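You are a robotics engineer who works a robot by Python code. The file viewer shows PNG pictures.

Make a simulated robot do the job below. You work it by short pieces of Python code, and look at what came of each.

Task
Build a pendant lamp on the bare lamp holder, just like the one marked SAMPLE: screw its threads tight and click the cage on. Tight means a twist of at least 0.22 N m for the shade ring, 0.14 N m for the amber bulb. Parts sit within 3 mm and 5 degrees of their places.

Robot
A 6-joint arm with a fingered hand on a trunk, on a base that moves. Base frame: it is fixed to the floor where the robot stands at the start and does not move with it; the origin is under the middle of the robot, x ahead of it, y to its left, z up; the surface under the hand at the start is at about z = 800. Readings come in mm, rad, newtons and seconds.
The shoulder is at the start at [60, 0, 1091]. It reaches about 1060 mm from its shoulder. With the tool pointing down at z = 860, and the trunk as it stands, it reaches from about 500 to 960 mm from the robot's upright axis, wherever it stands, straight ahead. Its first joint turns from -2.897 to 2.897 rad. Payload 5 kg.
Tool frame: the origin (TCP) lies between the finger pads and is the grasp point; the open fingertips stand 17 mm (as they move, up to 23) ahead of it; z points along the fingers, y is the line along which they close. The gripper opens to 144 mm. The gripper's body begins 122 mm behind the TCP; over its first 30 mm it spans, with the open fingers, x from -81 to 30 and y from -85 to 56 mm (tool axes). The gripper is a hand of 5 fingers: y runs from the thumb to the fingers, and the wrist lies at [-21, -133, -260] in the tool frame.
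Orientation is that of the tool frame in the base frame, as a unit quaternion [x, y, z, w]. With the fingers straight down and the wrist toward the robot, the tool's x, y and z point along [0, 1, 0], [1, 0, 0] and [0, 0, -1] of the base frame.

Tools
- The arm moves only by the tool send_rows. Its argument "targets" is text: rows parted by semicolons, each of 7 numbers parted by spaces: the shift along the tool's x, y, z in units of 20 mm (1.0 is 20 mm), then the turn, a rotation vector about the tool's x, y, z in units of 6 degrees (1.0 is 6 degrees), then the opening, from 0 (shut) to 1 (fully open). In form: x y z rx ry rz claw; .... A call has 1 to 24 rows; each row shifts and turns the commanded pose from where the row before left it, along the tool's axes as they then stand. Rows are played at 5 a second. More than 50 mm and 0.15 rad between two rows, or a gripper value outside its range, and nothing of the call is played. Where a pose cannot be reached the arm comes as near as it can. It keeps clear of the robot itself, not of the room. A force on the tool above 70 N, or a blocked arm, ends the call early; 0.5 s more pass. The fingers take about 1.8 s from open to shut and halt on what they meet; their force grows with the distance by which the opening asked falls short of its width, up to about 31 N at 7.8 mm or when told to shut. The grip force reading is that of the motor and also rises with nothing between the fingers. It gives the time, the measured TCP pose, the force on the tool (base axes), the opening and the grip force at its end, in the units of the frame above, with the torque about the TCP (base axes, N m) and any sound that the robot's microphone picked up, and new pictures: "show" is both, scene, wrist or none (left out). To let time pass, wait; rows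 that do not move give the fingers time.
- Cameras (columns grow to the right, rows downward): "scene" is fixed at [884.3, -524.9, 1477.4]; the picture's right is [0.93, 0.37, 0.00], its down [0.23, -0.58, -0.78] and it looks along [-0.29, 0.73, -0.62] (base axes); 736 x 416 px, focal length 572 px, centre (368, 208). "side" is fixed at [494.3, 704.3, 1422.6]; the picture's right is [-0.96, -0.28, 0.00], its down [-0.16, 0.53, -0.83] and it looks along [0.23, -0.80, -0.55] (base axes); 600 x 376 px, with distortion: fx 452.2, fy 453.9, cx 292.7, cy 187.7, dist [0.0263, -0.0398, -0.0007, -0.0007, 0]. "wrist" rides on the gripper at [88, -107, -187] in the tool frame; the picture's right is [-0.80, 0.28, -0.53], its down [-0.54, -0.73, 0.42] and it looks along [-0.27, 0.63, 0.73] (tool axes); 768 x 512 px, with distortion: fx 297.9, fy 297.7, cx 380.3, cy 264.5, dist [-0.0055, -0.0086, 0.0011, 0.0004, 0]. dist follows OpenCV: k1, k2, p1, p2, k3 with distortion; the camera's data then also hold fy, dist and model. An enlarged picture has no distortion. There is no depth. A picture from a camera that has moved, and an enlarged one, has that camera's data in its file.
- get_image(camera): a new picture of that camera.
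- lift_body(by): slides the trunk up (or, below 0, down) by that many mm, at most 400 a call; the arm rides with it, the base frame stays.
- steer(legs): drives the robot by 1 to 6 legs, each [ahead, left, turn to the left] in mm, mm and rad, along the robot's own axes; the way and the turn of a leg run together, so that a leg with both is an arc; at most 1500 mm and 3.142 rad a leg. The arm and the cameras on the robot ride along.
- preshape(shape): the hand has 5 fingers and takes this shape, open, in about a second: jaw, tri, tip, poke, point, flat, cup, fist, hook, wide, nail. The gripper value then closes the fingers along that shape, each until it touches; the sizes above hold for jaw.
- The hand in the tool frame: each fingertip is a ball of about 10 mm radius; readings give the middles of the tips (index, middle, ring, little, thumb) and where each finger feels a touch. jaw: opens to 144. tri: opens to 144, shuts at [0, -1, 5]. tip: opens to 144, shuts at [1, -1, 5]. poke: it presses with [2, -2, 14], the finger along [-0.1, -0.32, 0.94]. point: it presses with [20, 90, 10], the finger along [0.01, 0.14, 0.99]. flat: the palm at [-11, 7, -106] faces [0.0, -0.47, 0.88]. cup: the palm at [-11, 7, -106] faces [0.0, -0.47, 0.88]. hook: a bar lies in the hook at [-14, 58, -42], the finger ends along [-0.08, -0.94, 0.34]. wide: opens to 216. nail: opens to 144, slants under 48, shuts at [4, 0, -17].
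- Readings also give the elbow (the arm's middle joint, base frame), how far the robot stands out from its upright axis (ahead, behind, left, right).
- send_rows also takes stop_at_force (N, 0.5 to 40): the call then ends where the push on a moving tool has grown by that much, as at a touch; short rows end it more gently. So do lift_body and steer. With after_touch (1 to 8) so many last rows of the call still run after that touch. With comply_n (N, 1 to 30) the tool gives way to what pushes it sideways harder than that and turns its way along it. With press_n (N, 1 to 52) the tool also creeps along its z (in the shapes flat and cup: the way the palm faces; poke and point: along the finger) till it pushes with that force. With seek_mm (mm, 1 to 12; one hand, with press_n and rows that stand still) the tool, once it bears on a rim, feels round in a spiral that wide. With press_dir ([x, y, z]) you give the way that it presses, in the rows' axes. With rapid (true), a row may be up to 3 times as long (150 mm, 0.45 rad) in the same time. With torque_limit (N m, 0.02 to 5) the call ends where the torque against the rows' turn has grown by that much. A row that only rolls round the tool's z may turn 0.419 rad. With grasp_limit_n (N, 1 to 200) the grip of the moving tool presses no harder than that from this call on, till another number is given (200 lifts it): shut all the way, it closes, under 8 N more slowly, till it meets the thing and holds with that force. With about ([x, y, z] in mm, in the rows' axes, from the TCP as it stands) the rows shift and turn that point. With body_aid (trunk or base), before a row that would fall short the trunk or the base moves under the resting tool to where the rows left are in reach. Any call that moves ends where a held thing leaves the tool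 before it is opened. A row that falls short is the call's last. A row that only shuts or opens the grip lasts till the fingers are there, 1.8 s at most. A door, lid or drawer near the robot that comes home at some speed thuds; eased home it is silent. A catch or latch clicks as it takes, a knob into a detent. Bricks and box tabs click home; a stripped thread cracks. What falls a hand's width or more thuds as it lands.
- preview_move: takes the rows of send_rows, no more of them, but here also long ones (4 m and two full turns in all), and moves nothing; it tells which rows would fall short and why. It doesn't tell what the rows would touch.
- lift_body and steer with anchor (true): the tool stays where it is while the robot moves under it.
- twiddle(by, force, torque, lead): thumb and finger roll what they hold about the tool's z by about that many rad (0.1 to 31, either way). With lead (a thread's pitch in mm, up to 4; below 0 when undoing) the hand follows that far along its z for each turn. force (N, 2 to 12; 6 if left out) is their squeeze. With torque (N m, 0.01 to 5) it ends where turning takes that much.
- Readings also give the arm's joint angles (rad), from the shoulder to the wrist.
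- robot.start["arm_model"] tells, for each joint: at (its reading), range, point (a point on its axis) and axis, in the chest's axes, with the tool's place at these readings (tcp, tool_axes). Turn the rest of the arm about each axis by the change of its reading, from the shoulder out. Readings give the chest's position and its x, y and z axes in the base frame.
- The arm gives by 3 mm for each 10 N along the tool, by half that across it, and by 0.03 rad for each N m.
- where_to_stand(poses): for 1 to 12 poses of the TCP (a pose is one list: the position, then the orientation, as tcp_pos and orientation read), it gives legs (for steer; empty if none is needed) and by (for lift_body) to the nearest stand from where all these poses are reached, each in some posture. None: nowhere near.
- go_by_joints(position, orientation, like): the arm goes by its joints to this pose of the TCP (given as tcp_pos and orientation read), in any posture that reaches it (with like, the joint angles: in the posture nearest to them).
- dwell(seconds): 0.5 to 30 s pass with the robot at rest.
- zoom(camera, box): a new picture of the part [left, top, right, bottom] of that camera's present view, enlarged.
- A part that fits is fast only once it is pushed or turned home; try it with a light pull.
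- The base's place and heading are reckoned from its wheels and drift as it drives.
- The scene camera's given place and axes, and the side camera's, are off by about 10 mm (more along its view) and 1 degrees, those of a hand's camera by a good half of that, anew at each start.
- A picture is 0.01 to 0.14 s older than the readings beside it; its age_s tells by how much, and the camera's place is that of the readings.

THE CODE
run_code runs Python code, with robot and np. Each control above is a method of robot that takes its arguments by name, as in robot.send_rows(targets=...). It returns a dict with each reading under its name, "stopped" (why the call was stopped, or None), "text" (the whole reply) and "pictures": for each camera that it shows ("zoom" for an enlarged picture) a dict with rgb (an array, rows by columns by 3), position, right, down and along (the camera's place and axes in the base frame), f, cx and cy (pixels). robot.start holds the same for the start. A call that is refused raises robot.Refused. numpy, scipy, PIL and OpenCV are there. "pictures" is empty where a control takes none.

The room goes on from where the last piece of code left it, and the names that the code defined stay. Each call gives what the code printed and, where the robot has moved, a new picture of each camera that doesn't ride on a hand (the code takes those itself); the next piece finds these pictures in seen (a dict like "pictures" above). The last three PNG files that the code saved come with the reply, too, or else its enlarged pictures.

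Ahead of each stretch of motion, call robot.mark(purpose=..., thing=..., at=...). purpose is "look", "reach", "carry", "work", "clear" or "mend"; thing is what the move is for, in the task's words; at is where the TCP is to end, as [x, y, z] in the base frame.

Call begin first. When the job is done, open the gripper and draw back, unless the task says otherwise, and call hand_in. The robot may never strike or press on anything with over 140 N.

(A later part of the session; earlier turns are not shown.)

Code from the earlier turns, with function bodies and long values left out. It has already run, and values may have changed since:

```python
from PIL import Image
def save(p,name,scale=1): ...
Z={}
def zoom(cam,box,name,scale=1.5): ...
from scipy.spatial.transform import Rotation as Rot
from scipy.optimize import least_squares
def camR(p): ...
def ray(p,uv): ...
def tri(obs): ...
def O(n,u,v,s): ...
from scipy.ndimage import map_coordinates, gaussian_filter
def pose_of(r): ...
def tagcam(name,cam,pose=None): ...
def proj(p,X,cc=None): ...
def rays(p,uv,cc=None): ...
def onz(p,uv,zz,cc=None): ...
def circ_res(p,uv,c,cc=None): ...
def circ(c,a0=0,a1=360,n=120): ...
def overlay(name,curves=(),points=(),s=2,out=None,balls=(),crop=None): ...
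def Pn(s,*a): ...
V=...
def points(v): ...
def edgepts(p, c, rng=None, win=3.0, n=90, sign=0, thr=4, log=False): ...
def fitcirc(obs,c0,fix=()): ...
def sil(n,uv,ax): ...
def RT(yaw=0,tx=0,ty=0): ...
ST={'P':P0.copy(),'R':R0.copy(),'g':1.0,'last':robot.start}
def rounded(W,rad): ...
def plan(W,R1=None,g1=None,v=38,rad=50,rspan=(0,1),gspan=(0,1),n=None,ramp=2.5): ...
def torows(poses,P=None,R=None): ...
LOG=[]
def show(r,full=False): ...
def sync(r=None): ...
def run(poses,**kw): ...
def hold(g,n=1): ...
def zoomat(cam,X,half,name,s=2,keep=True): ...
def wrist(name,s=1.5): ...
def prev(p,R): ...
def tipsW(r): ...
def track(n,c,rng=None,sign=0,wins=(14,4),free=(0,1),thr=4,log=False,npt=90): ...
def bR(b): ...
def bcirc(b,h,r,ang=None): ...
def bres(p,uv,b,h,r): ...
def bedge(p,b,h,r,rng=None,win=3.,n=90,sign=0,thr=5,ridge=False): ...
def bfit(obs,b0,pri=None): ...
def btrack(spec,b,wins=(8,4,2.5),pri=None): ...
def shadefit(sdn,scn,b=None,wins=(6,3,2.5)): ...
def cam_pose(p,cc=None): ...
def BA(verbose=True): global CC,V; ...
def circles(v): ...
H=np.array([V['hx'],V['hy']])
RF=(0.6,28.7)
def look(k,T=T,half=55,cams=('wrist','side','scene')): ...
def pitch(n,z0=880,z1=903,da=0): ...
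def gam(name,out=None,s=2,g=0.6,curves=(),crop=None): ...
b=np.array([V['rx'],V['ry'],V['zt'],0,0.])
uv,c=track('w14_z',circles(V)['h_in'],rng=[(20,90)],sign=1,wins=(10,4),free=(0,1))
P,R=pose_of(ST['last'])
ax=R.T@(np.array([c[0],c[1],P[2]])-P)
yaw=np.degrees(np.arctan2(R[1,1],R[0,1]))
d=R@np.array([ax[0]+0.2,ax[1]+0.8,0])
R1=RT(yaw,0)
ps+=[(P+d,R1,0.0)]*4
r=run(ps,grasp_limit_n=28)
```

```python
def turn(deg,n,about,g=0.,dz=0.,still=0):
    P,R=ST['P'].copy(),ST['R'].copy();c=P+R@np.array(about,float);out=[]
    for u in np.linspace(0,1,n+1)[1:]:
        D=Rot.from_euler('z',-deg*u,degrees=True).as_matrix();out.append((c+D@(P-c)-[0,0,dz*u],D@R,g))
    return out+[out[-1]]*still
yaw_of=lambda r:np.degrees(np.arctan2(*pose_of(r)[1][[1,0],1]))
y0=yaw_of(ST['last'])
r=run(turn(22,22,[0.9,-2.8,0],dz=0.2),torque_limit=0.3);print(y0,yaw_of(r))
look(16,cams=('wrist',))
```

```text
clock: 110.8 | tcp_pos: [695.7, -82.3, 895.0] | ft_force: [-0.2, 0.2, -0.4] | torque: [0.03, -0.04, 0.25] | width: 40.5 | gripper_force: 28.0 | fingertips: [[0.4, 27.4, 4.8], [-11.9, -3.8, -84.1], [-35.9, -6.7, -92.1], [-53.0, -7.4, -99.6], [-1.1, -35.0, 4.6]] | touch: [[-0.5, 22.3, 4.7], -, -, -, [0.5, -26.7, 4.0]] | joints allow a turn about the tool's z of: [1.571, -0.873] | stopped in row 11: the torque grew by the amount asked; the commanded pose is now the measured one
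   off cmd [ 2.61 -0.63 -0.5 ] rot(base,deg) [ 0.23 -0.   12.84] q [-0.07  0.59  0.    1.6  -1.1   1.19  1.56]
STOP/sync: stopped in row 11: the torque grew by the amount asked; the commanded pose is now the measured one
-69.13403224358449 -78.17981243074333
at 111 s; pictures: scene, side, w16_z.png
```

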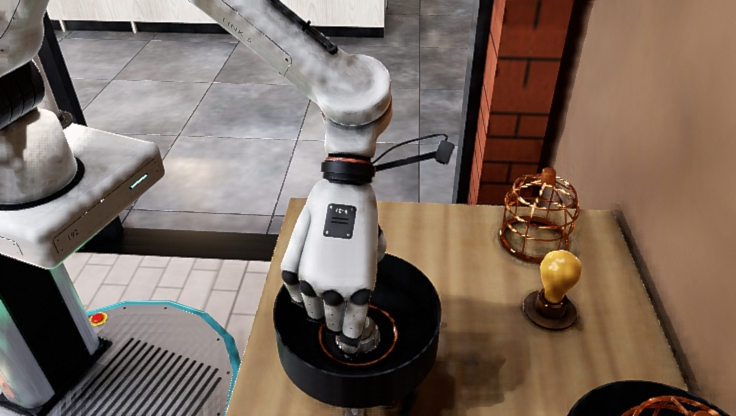

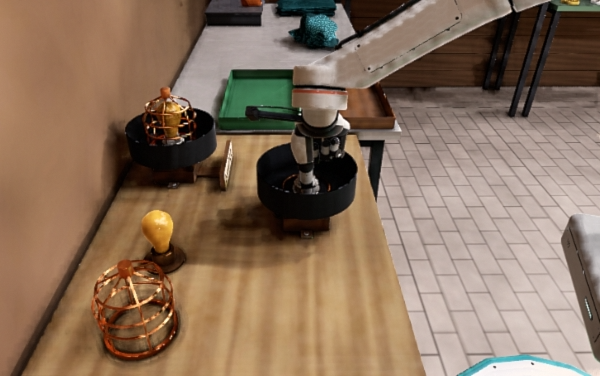

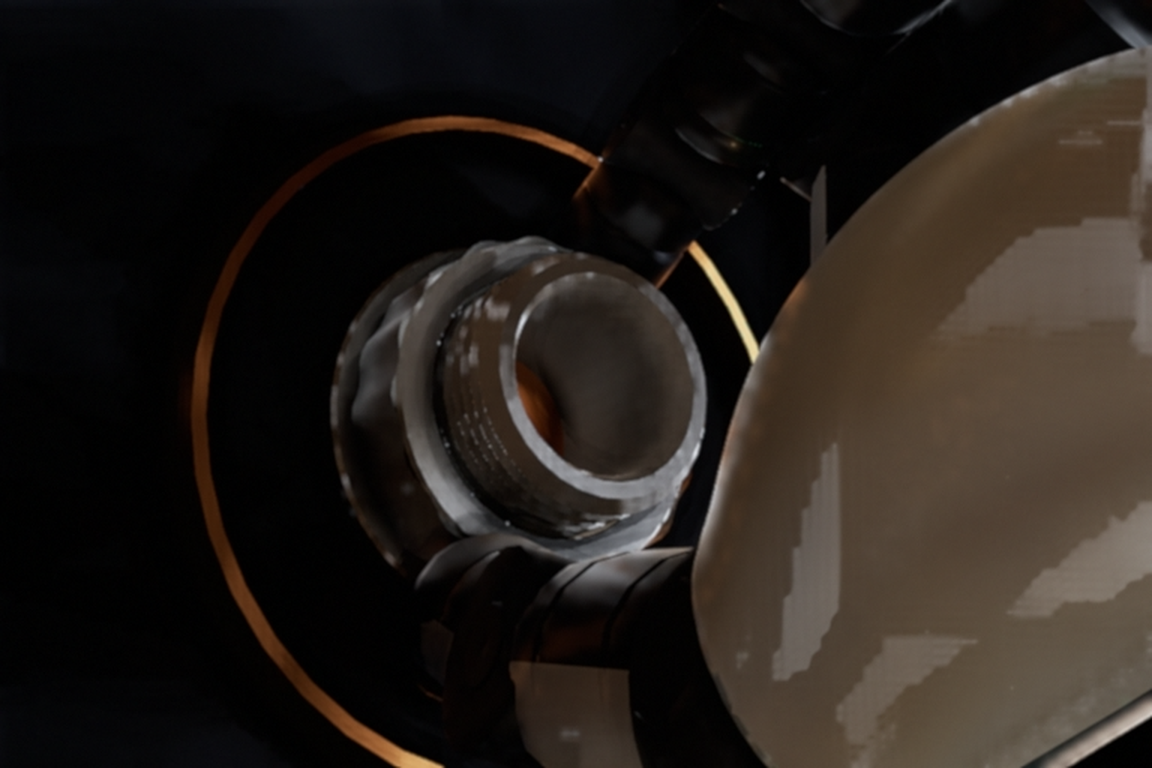

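```python
def meanT(n=4):
    T=[];F=[]
    for i in range(n):
        r=robot.dwell(seconds=0.5);T.append(r['torque']);F.append(r['ft_force']);ST['last']=r
    print(np.array(T));print('mean torque',np.mean(T,0).round(3),'F',np.mean(F,0),r.get('mean force'),r['tcp_pos'],r['fingertips'][0],r['fingertips'][4]);return np.mean(T,0)
meanT(4)
free=[l['torque'] for l in LOG if l['gripper_force']<1];print('free torque',np.mean(free,0),np.std(free,0),len(free))
```

```text
[[ 0.04 -0.05  0.21]
 [ 0.01  0.01  0.21]
 [ 0.02 -0.02  0.21]
 [ 0.04  0.    0.25]]
mean torque [ 0.03 -0.01  0.22] F [ 0.25 -0.08 -0.27] [-0.34, 0.19, -0.24] [695.7, -82.3, 895.0] [0.4, 27.4, 4.8] [-1.1, -35.0, 4.6]
free torque [-0.   -0.    0.01] [0.02 0.03 0.02] 7
at 113 s; pictures: scene, side
```

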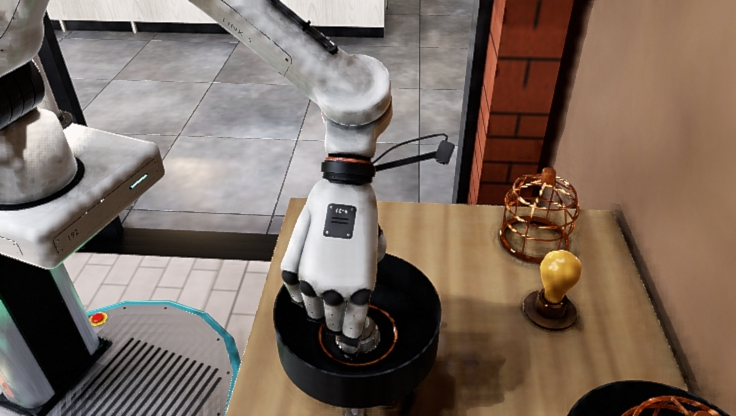

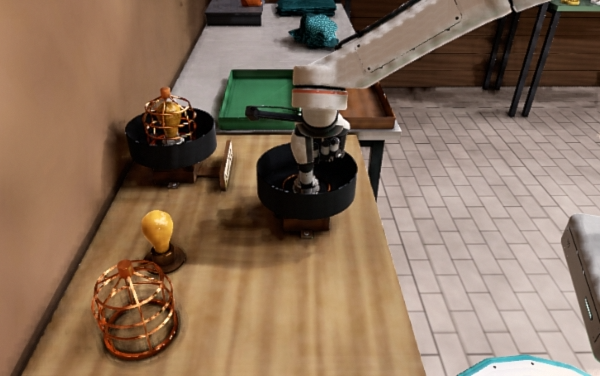

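```python
r=run(turn(6,8,[0.2,-2.5,0],dz=0.05,still=2),torque_limit=0.14);print(yaw_of(r))
look(17,cams=('wrist',))
```

```text
clock: 115.7 | tcp_pos: [696.2, -82.1, 895.0] | ft_force: [0.4, 0.1, 0.3] | torque: [0.05, -0.01, 0.31] | width: 40.0 | gripper_force: 27.8 | fingertips: [[0.4, 27.4, 4.8], [-11.9, -3.8, -84.1], [-35.9, -6.7, -92.1], [-53.0, -7.4, -99.6], [-1.9, -34.9, 3.8]] | touch: [[-0.9, 21.8, 5.2], -, -, -, [-1.0, -27.0, 3.6]] | joints allow a turn about the tool's z of: [1.396, -1.047] | stopped in row 7: the torque grew by the amount asked; the commanded pose is now the measured one
   off cmd [0.76 0.22 0.05] rot(base,deg) [-0.1  -0.23  2.2 ] q [-0.07  0.61  0.    1.56 -1.1   1.25  1.58]
STOP/sync: stopped in row 7: the torque grew by the amount asked; the commanded pose is now the measured one
-81.97545492933168
at 116 s; pictures: scene, side, w17_z.png
```

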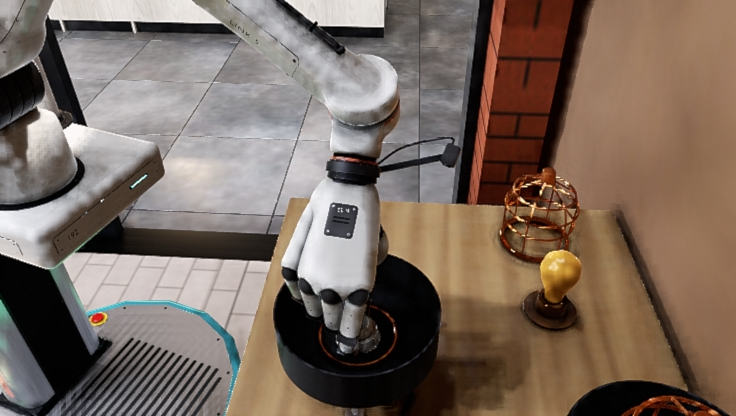

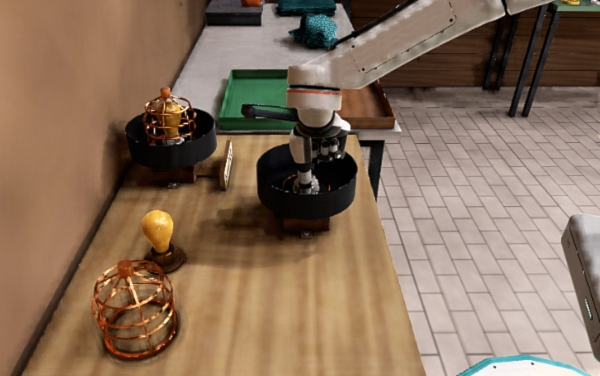

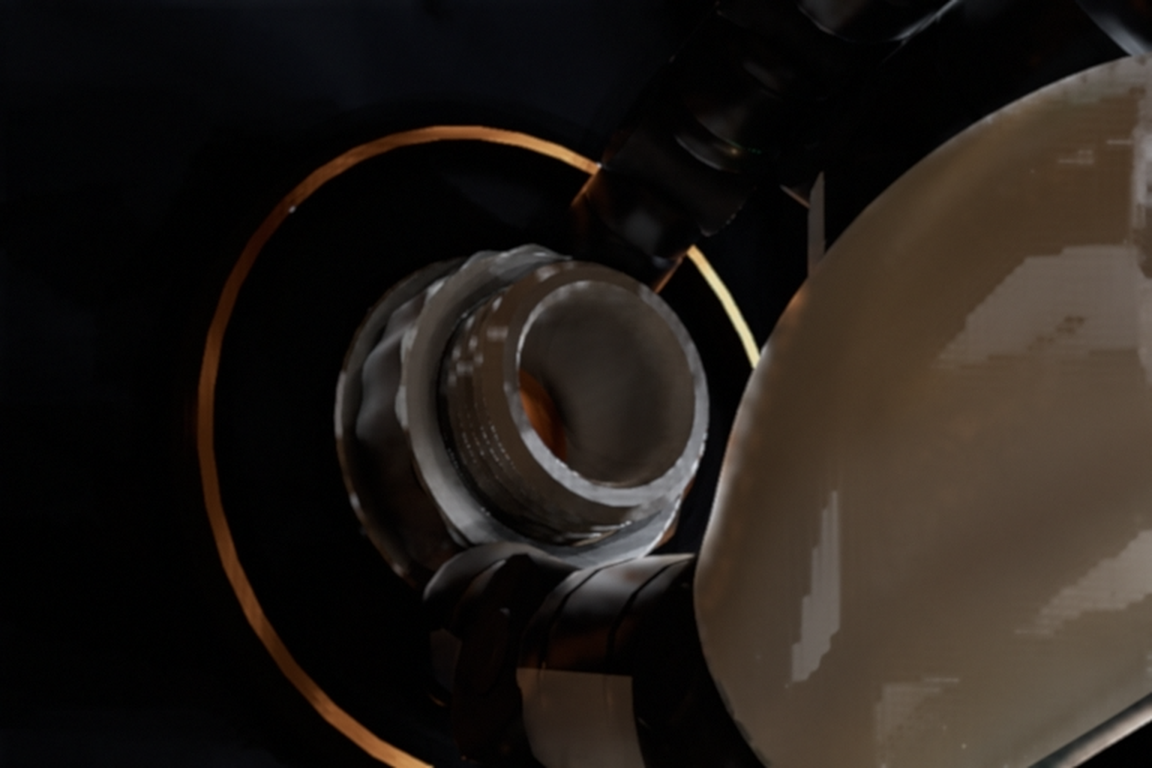

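```python
from scipy.ndimage import binary_fill_holes, label, binary_opening
zs=np.array([838,846,854,862,870,878,884,890,896,902,908,913,916.]);rs0=np.array([13.8,14.8,18,21.5,24.5,27,28.5,29,28.5,25.5,20,12,4.])
from scipy.interpolate import PchipInterpolator
def bulb_sil(p,b,rs,z0=0):
    # silhouette points (image) of a body of revolution; b = pose of the point at z=890 on its axis
    zz=np.linspace(zs[0],zs[-1],60);rr=np.interp(zz,zs,rs);dr=np.gradient(rr,zz)
    o,_=cam_pose(p);R=bR(b);ob=R.T@(o-b[:3]);rho=np.hypot(ob[0],ob[1]);a0=np.arctan2(ob[1],ob[0])
    c=(rr+dr*(ob[2]-(zz-890)))/rho;ok=np.abs(c)<1;out=[]
    for sg in(1,-1):
        a=a0+sg*np.arccos(c[ok]);out.append(np.c_[rr[ok]*np.cos(a),rr[ok]*np.sin(a),zz[ok]-890]@R.T+b[:3])
    return np.vstack(out)
def bulb_dist(p,uv,b,rs):
    # signed distance (mm) of each ray from the surface
    o,d=rays(p,uv);R=bR(b);o=R.T@(o-b[:3]);d=d@R;d/=np.linalg.norm(d,axis=1)[:,None]
    zz=np.linspace(zs[0]-30,zs[-1],220);rr=np.interp(zz,zs,rs)
    t=((zz-890)[None,:]-o[2])/d[:,2:3];X=o[0]+t*d[:,0:1];Y=o[1]+t*d[:,1:2]
    return np.min(np.hypot(X,Y)-rr[None],1)*0.8
def bulb_edges(n,b,rs,win=8):
    p=Z[n];S=bulb_sil(p,b,rs);uv=proj(p,S);im=gaussian_filter(np.asarray(p['rgb'],float),(.7,.7,0));out=[];ds=np.arange(-win,win+.01,.25)
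    g0=bulb_dist(p,uv,b,rs);nn=np.c_[bulb_dist(p,uv+[1,0],b,rs)-g0,bulb_dist(p,uv+[0,1],b,rs)-g0];nn/=np.linalg.norm(nn,axis=1)[:,None]+1e-9
    sat=(im[...,0]-im[...,2])/(im[...,0]+im[...,2]+20)
    for q,m in zip(uv,nn):
        f=lambda d:map_coordinates(sat,[q[1]+d*m[1]-.5,q[0]+d*m[0]-.5],order=1,mode='nearest')
        g=f(ds-.7)-f(ds+.7);i=np.argmax(g)
        if g[i]>0.04 and 0<i<len(ds)-1: out.append(q+m*ds[i])
    return np.array(out).reshape(-1,2)
names=['sc_bulb','sd_bulb','w7_bulb','w3_bulb','w1_bulb','sd_g7']
bb=np.array([928,135.7,890,0,0.]);rs=rs0.copy()
for w in(8,4):
    E={n:bulb_edges(n,bb,rs,w) for n in names}
    def f(x):
        b=np.r_[x[:2],890,x[2:4]];return np.concatenate([bulb_dist(Z[n],E[n],b,x[4:]) for n in names]+[(x[4:]-rs0)*0.1])
    s=least_squares(f,np.r_[bb[:2],bb[3:],rs],loss='cauchy',f_scale=.5,diff_step=1e-4,x_scale=np.r_[1,1,.02,.02,np.ones(len(rs))]);bb=np.r_[s.x[:2],890,s.x[2:4]];rs=s.x[4:]
    print(bb[:3],np.degrees(bb[3:]),np.c_[zs,rs].T,[(n,len(E[n]),round(np.median(np.abs(bulb_dist(Z[n],E[n],bb,rs))),2)) for n in names])
for n in['sc_bulb','sd_bulb','w7_bulb']: overlay(n,[bulb_sil(Z[n],bb,rs)],s=1.5,points=E[n])
```

```text
[928.47 135.17 890.  ] [0.22 0.44] [[838.   846.   854.   862.   870.   878.   884.   890.   896.   902.   908.   913.   916.  ]
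 [ 14.66  13.45  17.49  20.49  24.01  26.    27.8   28.19  26.96  26.15  20.86  12.32   4.  ]] [('sc_bulb', 103, np.float64(0.22)), ('sd_bulb', 107, np.float64(0.18)), ('w7_bulb', 84, np.float64(0.51)), ('w3_bulb', 105, np.float64(0.22)), ('w1_bulb', 82, np.float64(0.33)), ('sd_g7', 105, np.float64(0.46))]
[928.52 135.26 890.  ] [-0.33  0.44] [[838.   846.   854.   862.   870.   878.   884.   890.   896.   902.   908.   913.   916.  ]
 [ 14.34  13.52  17.35  20.68  23.97  26.    27.79  28.19  26.97  25.81  20.81  11.82   4.  ]] [('sc_bulb', 95, np.float64(0.18)), ('sd_bulb', 106, np.float64(0.15)), ('w7_bulb', 66, np.float64(0.41)), ('w3_bulb', 86, np.float64(0.18)), ('w1_bulb', 80, np.float64(0.23)), ('sd_g7', 107, np.float64(0.44))]
at 116 s; pictures: ov_sc_bulb.png, ov_sd_bulb.png, ov_w7_bulb.png
```

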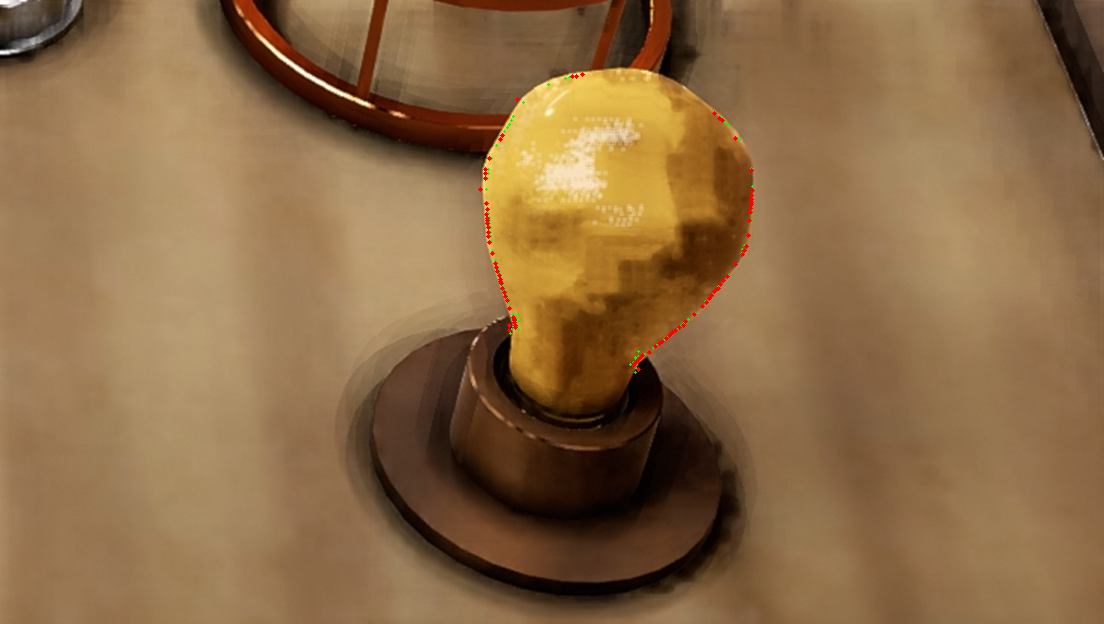

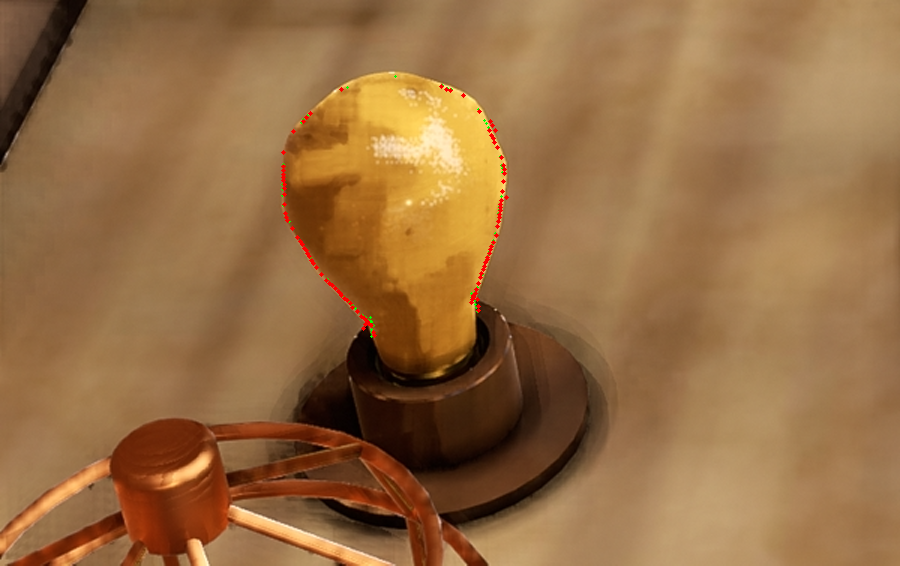

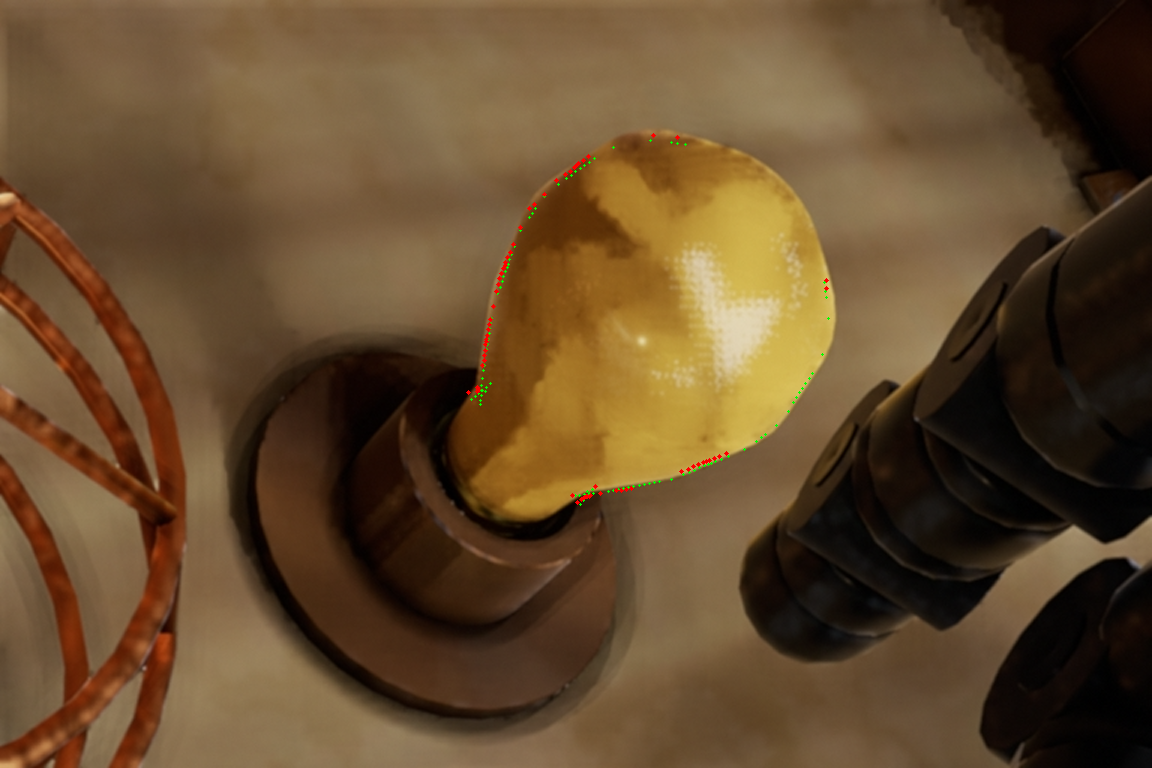

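```python
robot.mark(purpose='clear',thing='shade ring',at=[696,-81,925])
p=ST['P'].copy();R=ST['R'].copy()
r=run([(p,R,0.32),(p,R,0.36),(p+[0,0.6,2],R,0.375),(p+[0,1,10],R,0.375),(p+[0,1,26],R,0.40)])
look(18,T=np.array([H[0],H[1],895.]),cams=('wrist','side'))
G3=np.array([928.5,135.3,894.5])
robot.mark(purpose='reach',thing='amber bulb',at=G3.round().tolist())
ps=plan([np.r_[p[:2],1000],G3+[0,0,95],G3],R1=RT(-25,0),g1=0.58,v=34,rad=[50,55],rspan=(0.08,.8),gspan=(.1,.6),ramp=3);print(len(ps));print(np.array([q[0] for q in ps]).round())
print(robot.preview_move(targets=torows(ps))['text'])
```

```text
clock: 117.8 | tcp_pos: [695.6, -81.4, 922.5] | ft_force: [0.4, -0.7, -0.1] | torque: [0.0, 0.03, -0.02] | width: 57.5 | gripper_force: 0.0 | fingertips: [[0.5, 39.2, 5.8], [-13.2, -5.1, -66.8], [-34.7, -10.3, -78.6], [-52.3, -11.5, -89.6], [-0.7, -39.8, 3.9]] | joints allow a turn about the tool's z of: [1.396, -1.047]
   off cmd [-0.6 -0.3  1.5] rot(base,deg) [ 0.12 -0.11 -0.69] q [-0.08  0.58  0.    1.54 -1.1   1.3   1.53]
16
[[696. -81. 929.]
 [696. -81. 949.]
 [701. -78. 979.]
 [720. -60. 997.]
 [745. -37. 998.]
 [769. -14. 997.]
 [794.   9. 996.]
 [818.  32. 994.]
 [843.  55. 993.]
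 [867.  78. 992.]
 [892. 101. 991.]
 [915. 122. 981.]
 [927. 134. 953.]
 [928. 135. 922.]
 [928. 135. 903.]
 [928. 135. 894.]]
every row is in reach
fingertips at the last pose, as now bent (base frame): [[965.0, 115.0, 890.0], [918.0, 123.0, 963.0], [905.0, 105.0, 975.0], [897.0, 90.0, 985.0], [893.0, 149.0, 892.0]]
at 118 s; pictures: scene, side, w18_z.png, sd_g18.png
```

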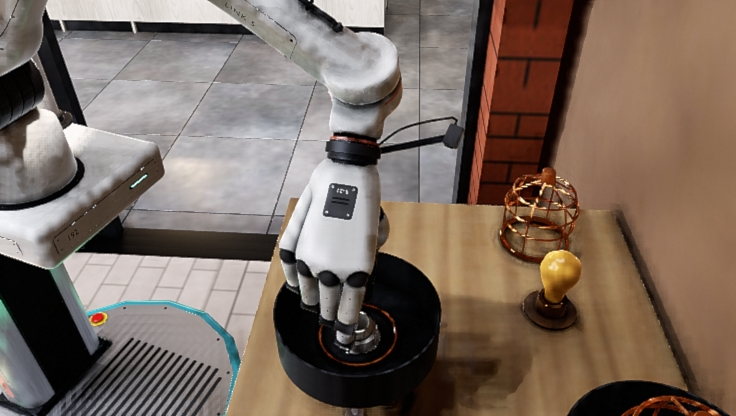

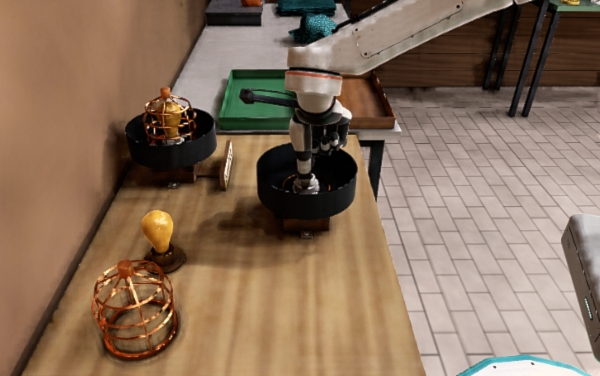

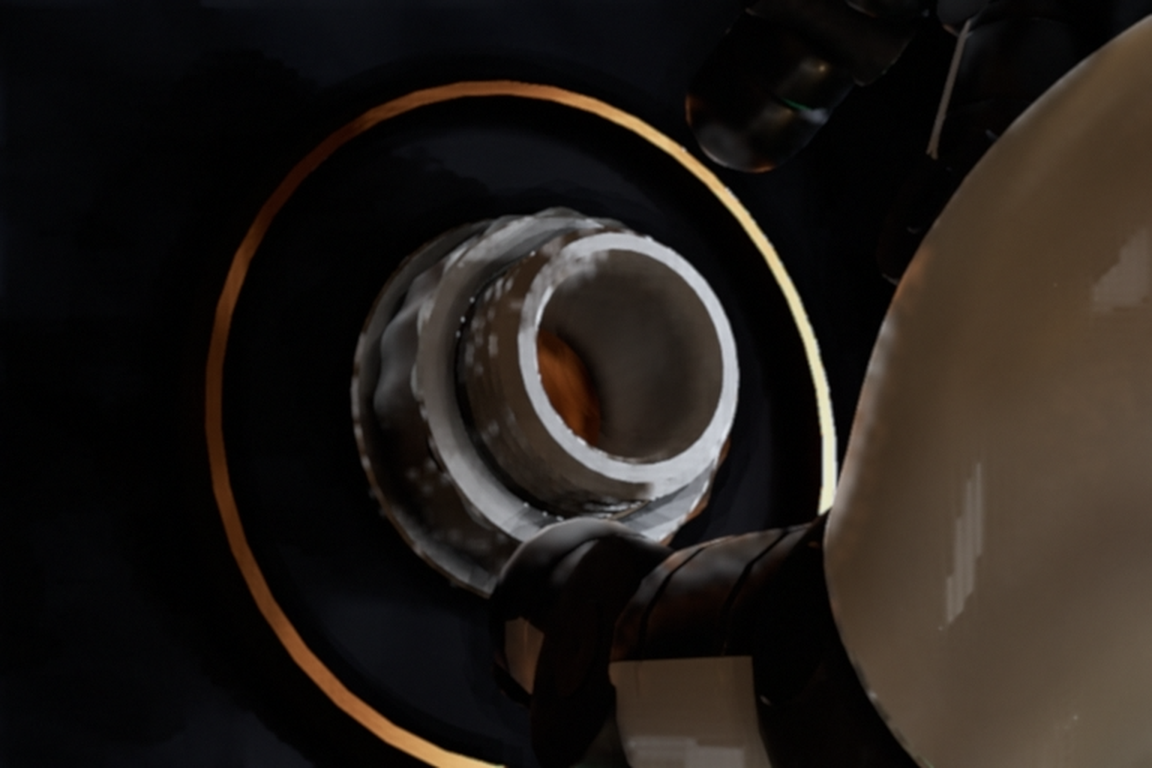

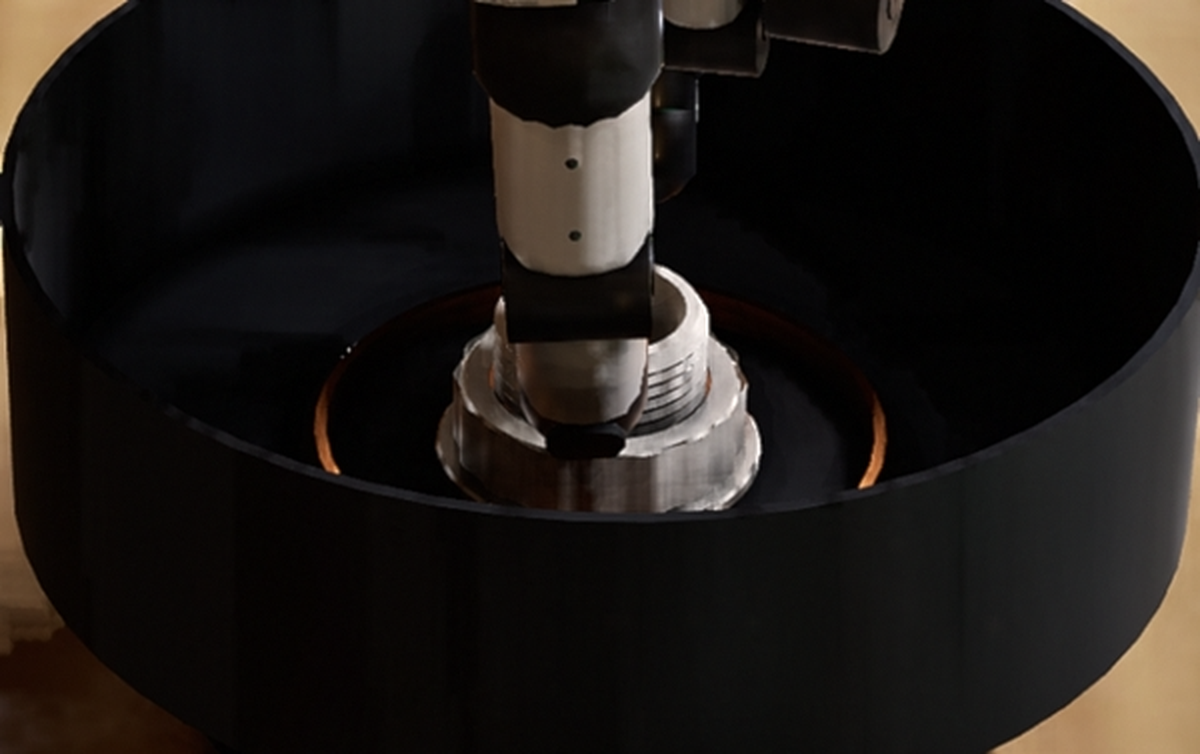

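```python
rowsI=[]
for n in['w14_z','w15_z','w16_z','w17_z','w18_z']:
    uv,c=track(n,circles(V)['h_in'],rng=[(20,90)],sign=1,wins=(10,4),free=(0,1))
    a=np.radians(np.arange(-110,80,0.15));rr=np.arange(30,20,-0.08)
    X=np.stack([c[0]+rr[:,None]*np.cos(a),c[1]+rr[:,None]*np.sin(a),np.full((len(rr),len(a)),894.7)],-1)
    q=proj(Z[n],X.reshape(-1,3));g=np.asarray(Z[n]['rgb'],float).mean(2)
    I=map_coordinates(g,[q[:,1]-.5,q[:,0]-.5],order=1).reshape(len(rr),len(a));I=255*(np.clip(I,0,255)/255)**.5;I[-2:]=255
    for k in range(0,len(a),int(round(10/.15))): I[:8,k]=255
    rowsI.append(I)
Image.fromarray(np.vstack(rowsI).astype(np.uint8)).save('unwrap.png')
```

```text
w14_z [693.73 -81.15 909.97  14.78] 31 1.18
w15_z [694.57 -80.62 909.97  14.78] 42 0.74
w16_z [694.12 -80.82 909.97  14.78] 42 0.73
w17_z [693.13 -80.12 909.97  14.78] 38 1.06
w18_z [695.34 -80.34 909.97  14.78] 38 0.96
at 118 s; pictures: unwrap.png
```

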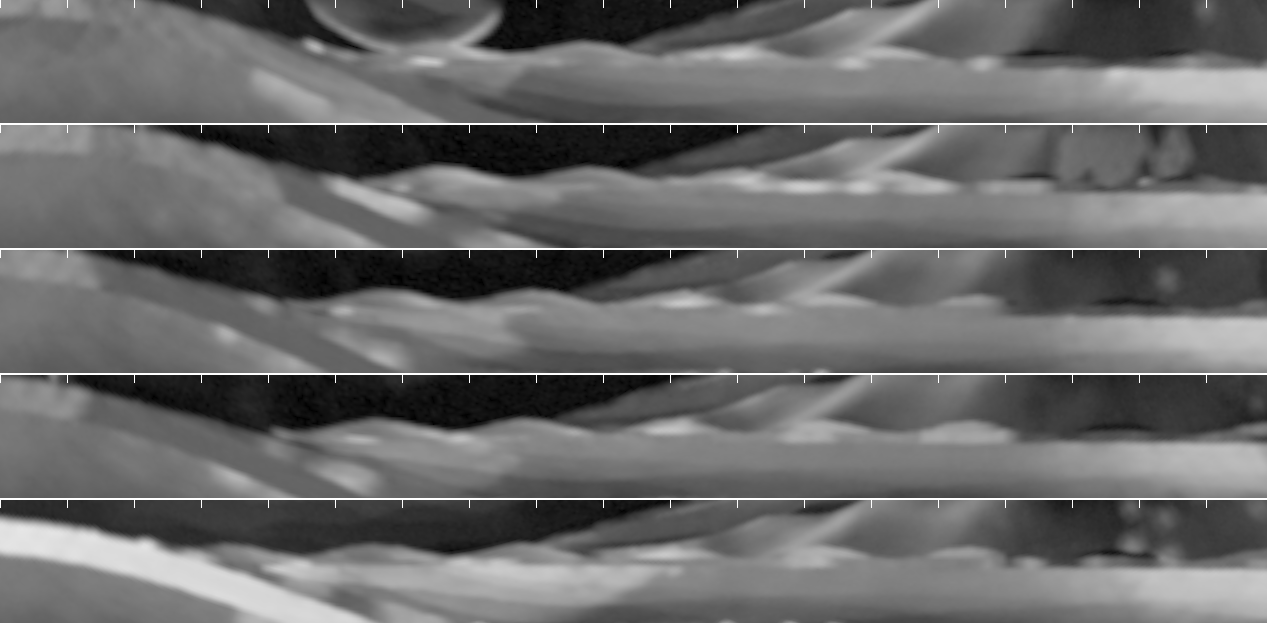

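```python
robot.mark(purpose='reach',thing='amber bulb',at=G3.round().tolist())
r=run(ps)
look(19,T=np.array([928.5,135.3,880]),half=70)
zoomat('scene',[H[0],H[1],895],55,'sc_ringdone');zoomat('side',[H[0],H[1],895],55,'sd_ringdone')
def bulbfit(names,b,wins=(8,4),pri=None):
    b=np.array(b,float);b0=b.copy()
    for w in wins:
        E={n:bulb_edges(n,b,rs,w) for n in names}
        def f(x):
            o=[bulb_dist(Z[n],E[n],x,rs) for n in names if len(E[n])]
            if pri is not None:o.append((x-b0)/pri*0.3)
            return np.concatenate(o)
        b=least_squares(f,b,loss='cauchy',f_scale=.4,diff_step=None,x_scale=[1,1,1,.02,.02],jac='3-point').x
    print('bulb',b[:3],np.degrees(b[3:]),[(n,len(E[n]),round(float(np.median(np.abs(bulb_dist(Z[n],E[n],b,rs)))),2)) for n in names if len(E[n])]);return b
bw=bulbfit(['w19_z'],bb,pri=np.array([10,10,.01,.0002,.0002]),wins=(14,5))
P,R=pose_of(ST['last']);print('in tool by wrist',R.T@(bw[:3]-P),'by model',R.T@(bb[:3]-P))
overlay('w19_z',[bulb_sil(Z['w19_z'],bw,rs)],s=1.5)
```

```text
clock: 121.6 | tcp_pos: [929.4, 132.8, 894.8] | ft_force: [-0.2, 0.6, -0.6] | torque: [-0.03, 0.02, -0.02] | width: 82.3 | gripper_force: 0.1 | fingertips: [[-0.2, 51.5, 6.0], [-13.2, -5.1, -66.8], [-34.9, -9.7, -78.6], [-52.4, -10.9, -88.4], [-0.5, -52.6, 3.3]] | joints allow a turn about the tool's z of: [0.0, -0.873]
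   off cmd [ 0.9 -2.5  0.3] rot(base,deg) [-0.22  0.13 -0.48] q [-0.23  1.22  0.    0.49 -0.78  1.11  0.55]
bulb [926.73 135.06 890.  ] [-0.33  0.43] [('w19_z', 63, 0.2)]
in tool by wrist [ 0.91 -3.38  4.8 ] by model [ 1.86 -1.85  4.79]
at 122 s; pictures: scene, side, sc_ringdone.png, sd_ringdone.png, ov_w19_z.png
```

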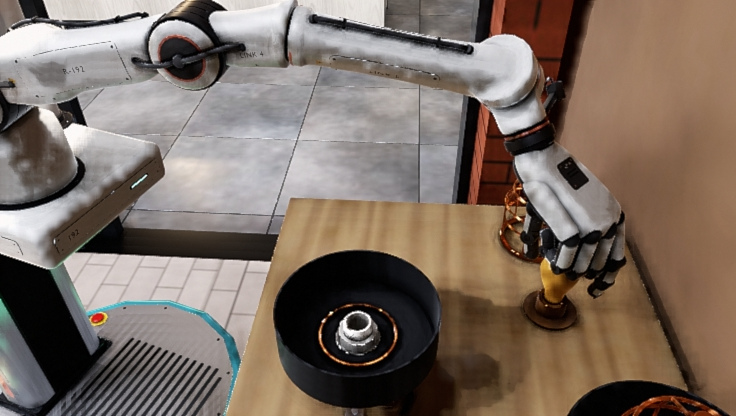

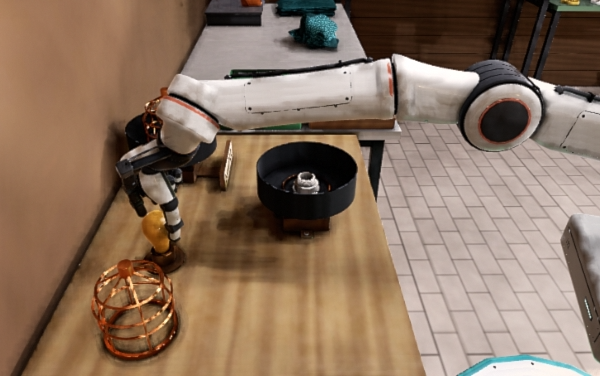

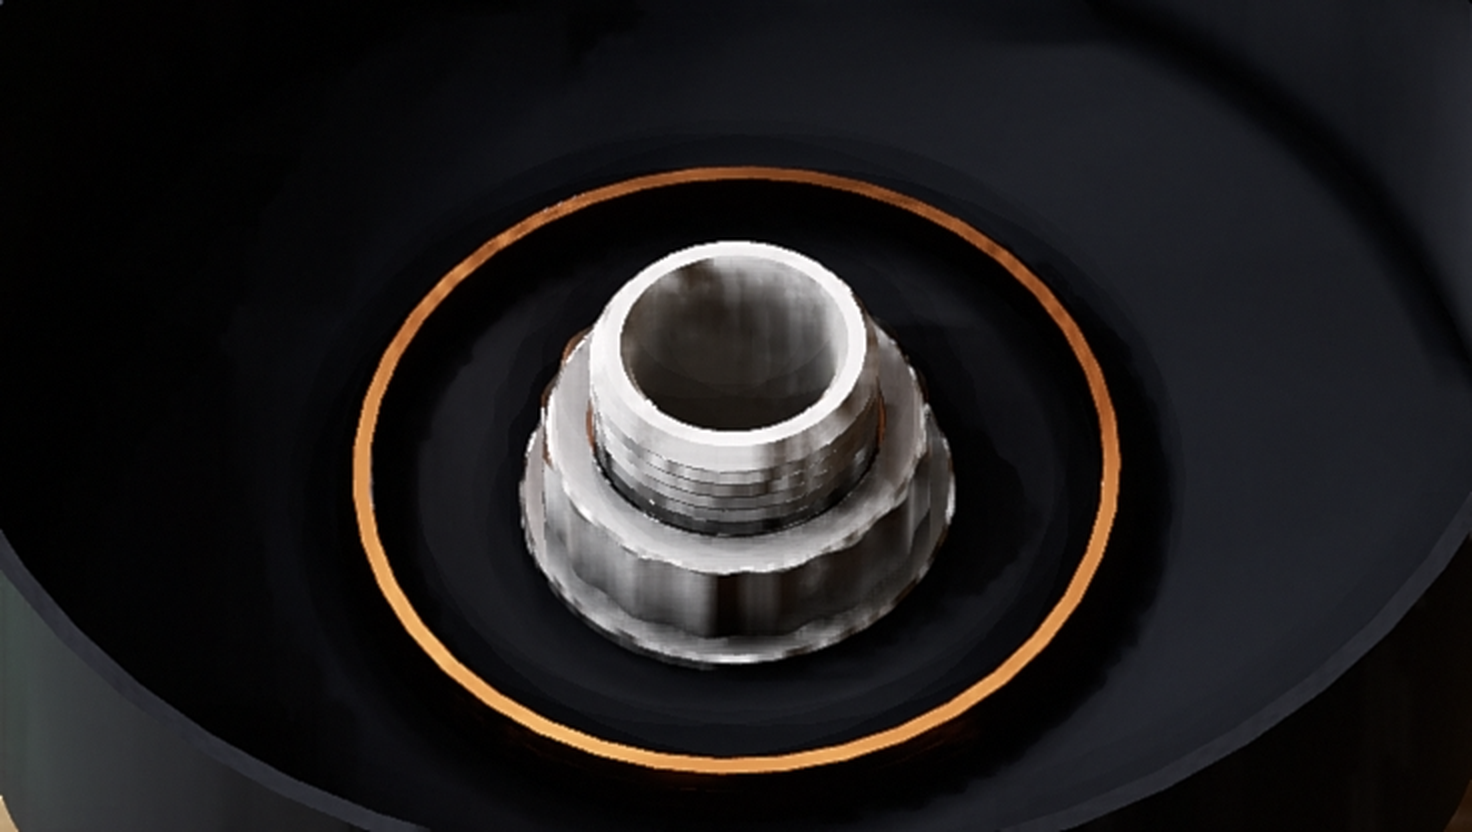

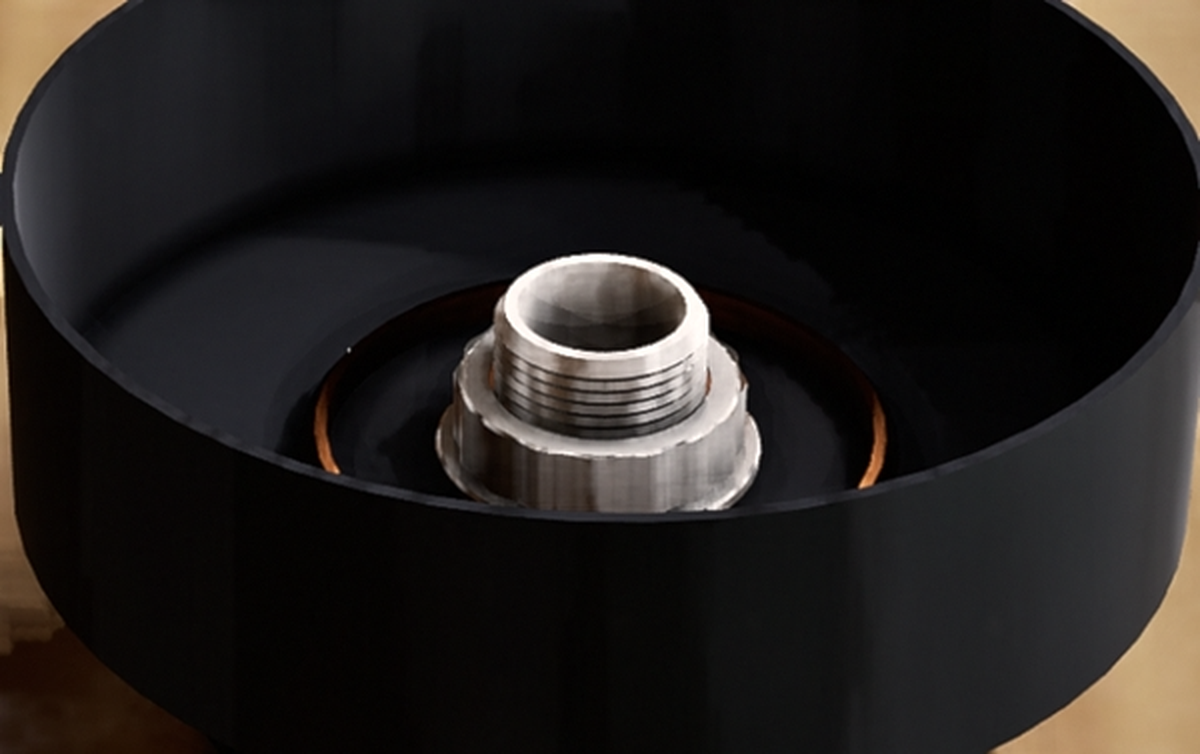

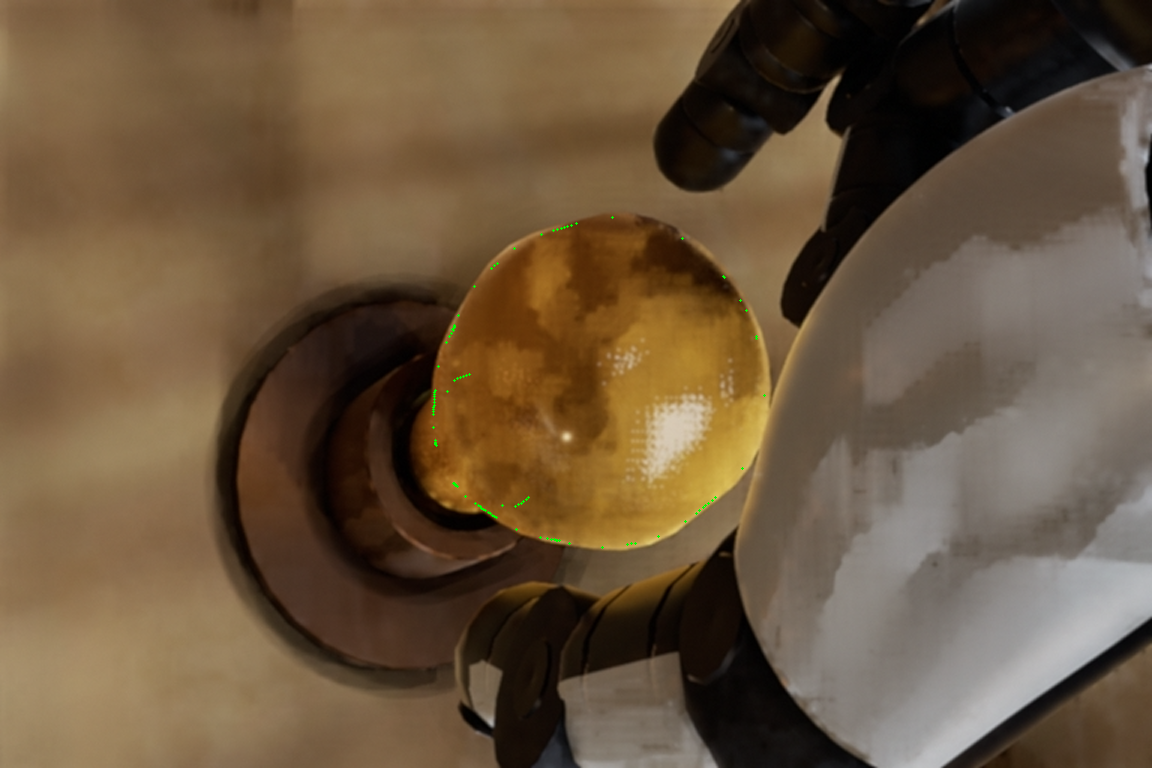

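```python
p=ST['P']+ST['R']@np.array([1.3,-1.9,0.3]);R=ST['R'].copy()
r=run([(p,R,0.52),(p,R,0.45),(p,R,0.0),(p,R,0.0),(p,R,0.0)],grasp_limit_n=12)
look(20,T=np.array([928.5,135.3,870]),half=80)
bw=bulbfit(['w20_z'],bb,pri=np.array([10,10,.01,.0002,.0002]),wins=(14,5))
P,R=pose_of(ST['last']);print('in tool by wrist',R.T@(bw[:3]-P),'by model',R.T@(bb[:3]-P))
```

```text
clock: 124.9 | tcp_pos: [928.3, 134.9, 895.8] | ft_force: [-0.1, 0.8, 0.8] | mean force: [-0.11, 0.0, 0.24] | torque: [0.02, 0.01, 0.03] | width: 52.0 | gripper_force: 11.7 | fingertips: [[1.0, 34.8, 4.9], [-12.0, -2.7, -83.5], [-36.5, -7.0, -94.0], [-52.7, -7.7, -100.0], [0.3, -38.6, 3.9]] | touch: [[-0.6, 28.3, 7.0], -, -, -, [2.6, -28.8, 6.6]] | joints allow a turn about the tool's z of: [0.0, -0.873]
   off cmd [ 0.97 -2.38  1.6 ] rot(base,deg) [-0.16  0.04 -0.42] q [-0.23  1.21  0.    0.51 -0.78  1.11  0.56]
bulb [927.72 135.93 890.  ] [-0.33  0.44] [('w20_z', 59, 0.24)]
in tool by wrist [ 0.7  -0.97  5.8 ] by model [0.43 0.04 5.8 ]
at 125 s; pictures: scene, side, w20_z.png, sd_g20.png, sc_g20.png
```

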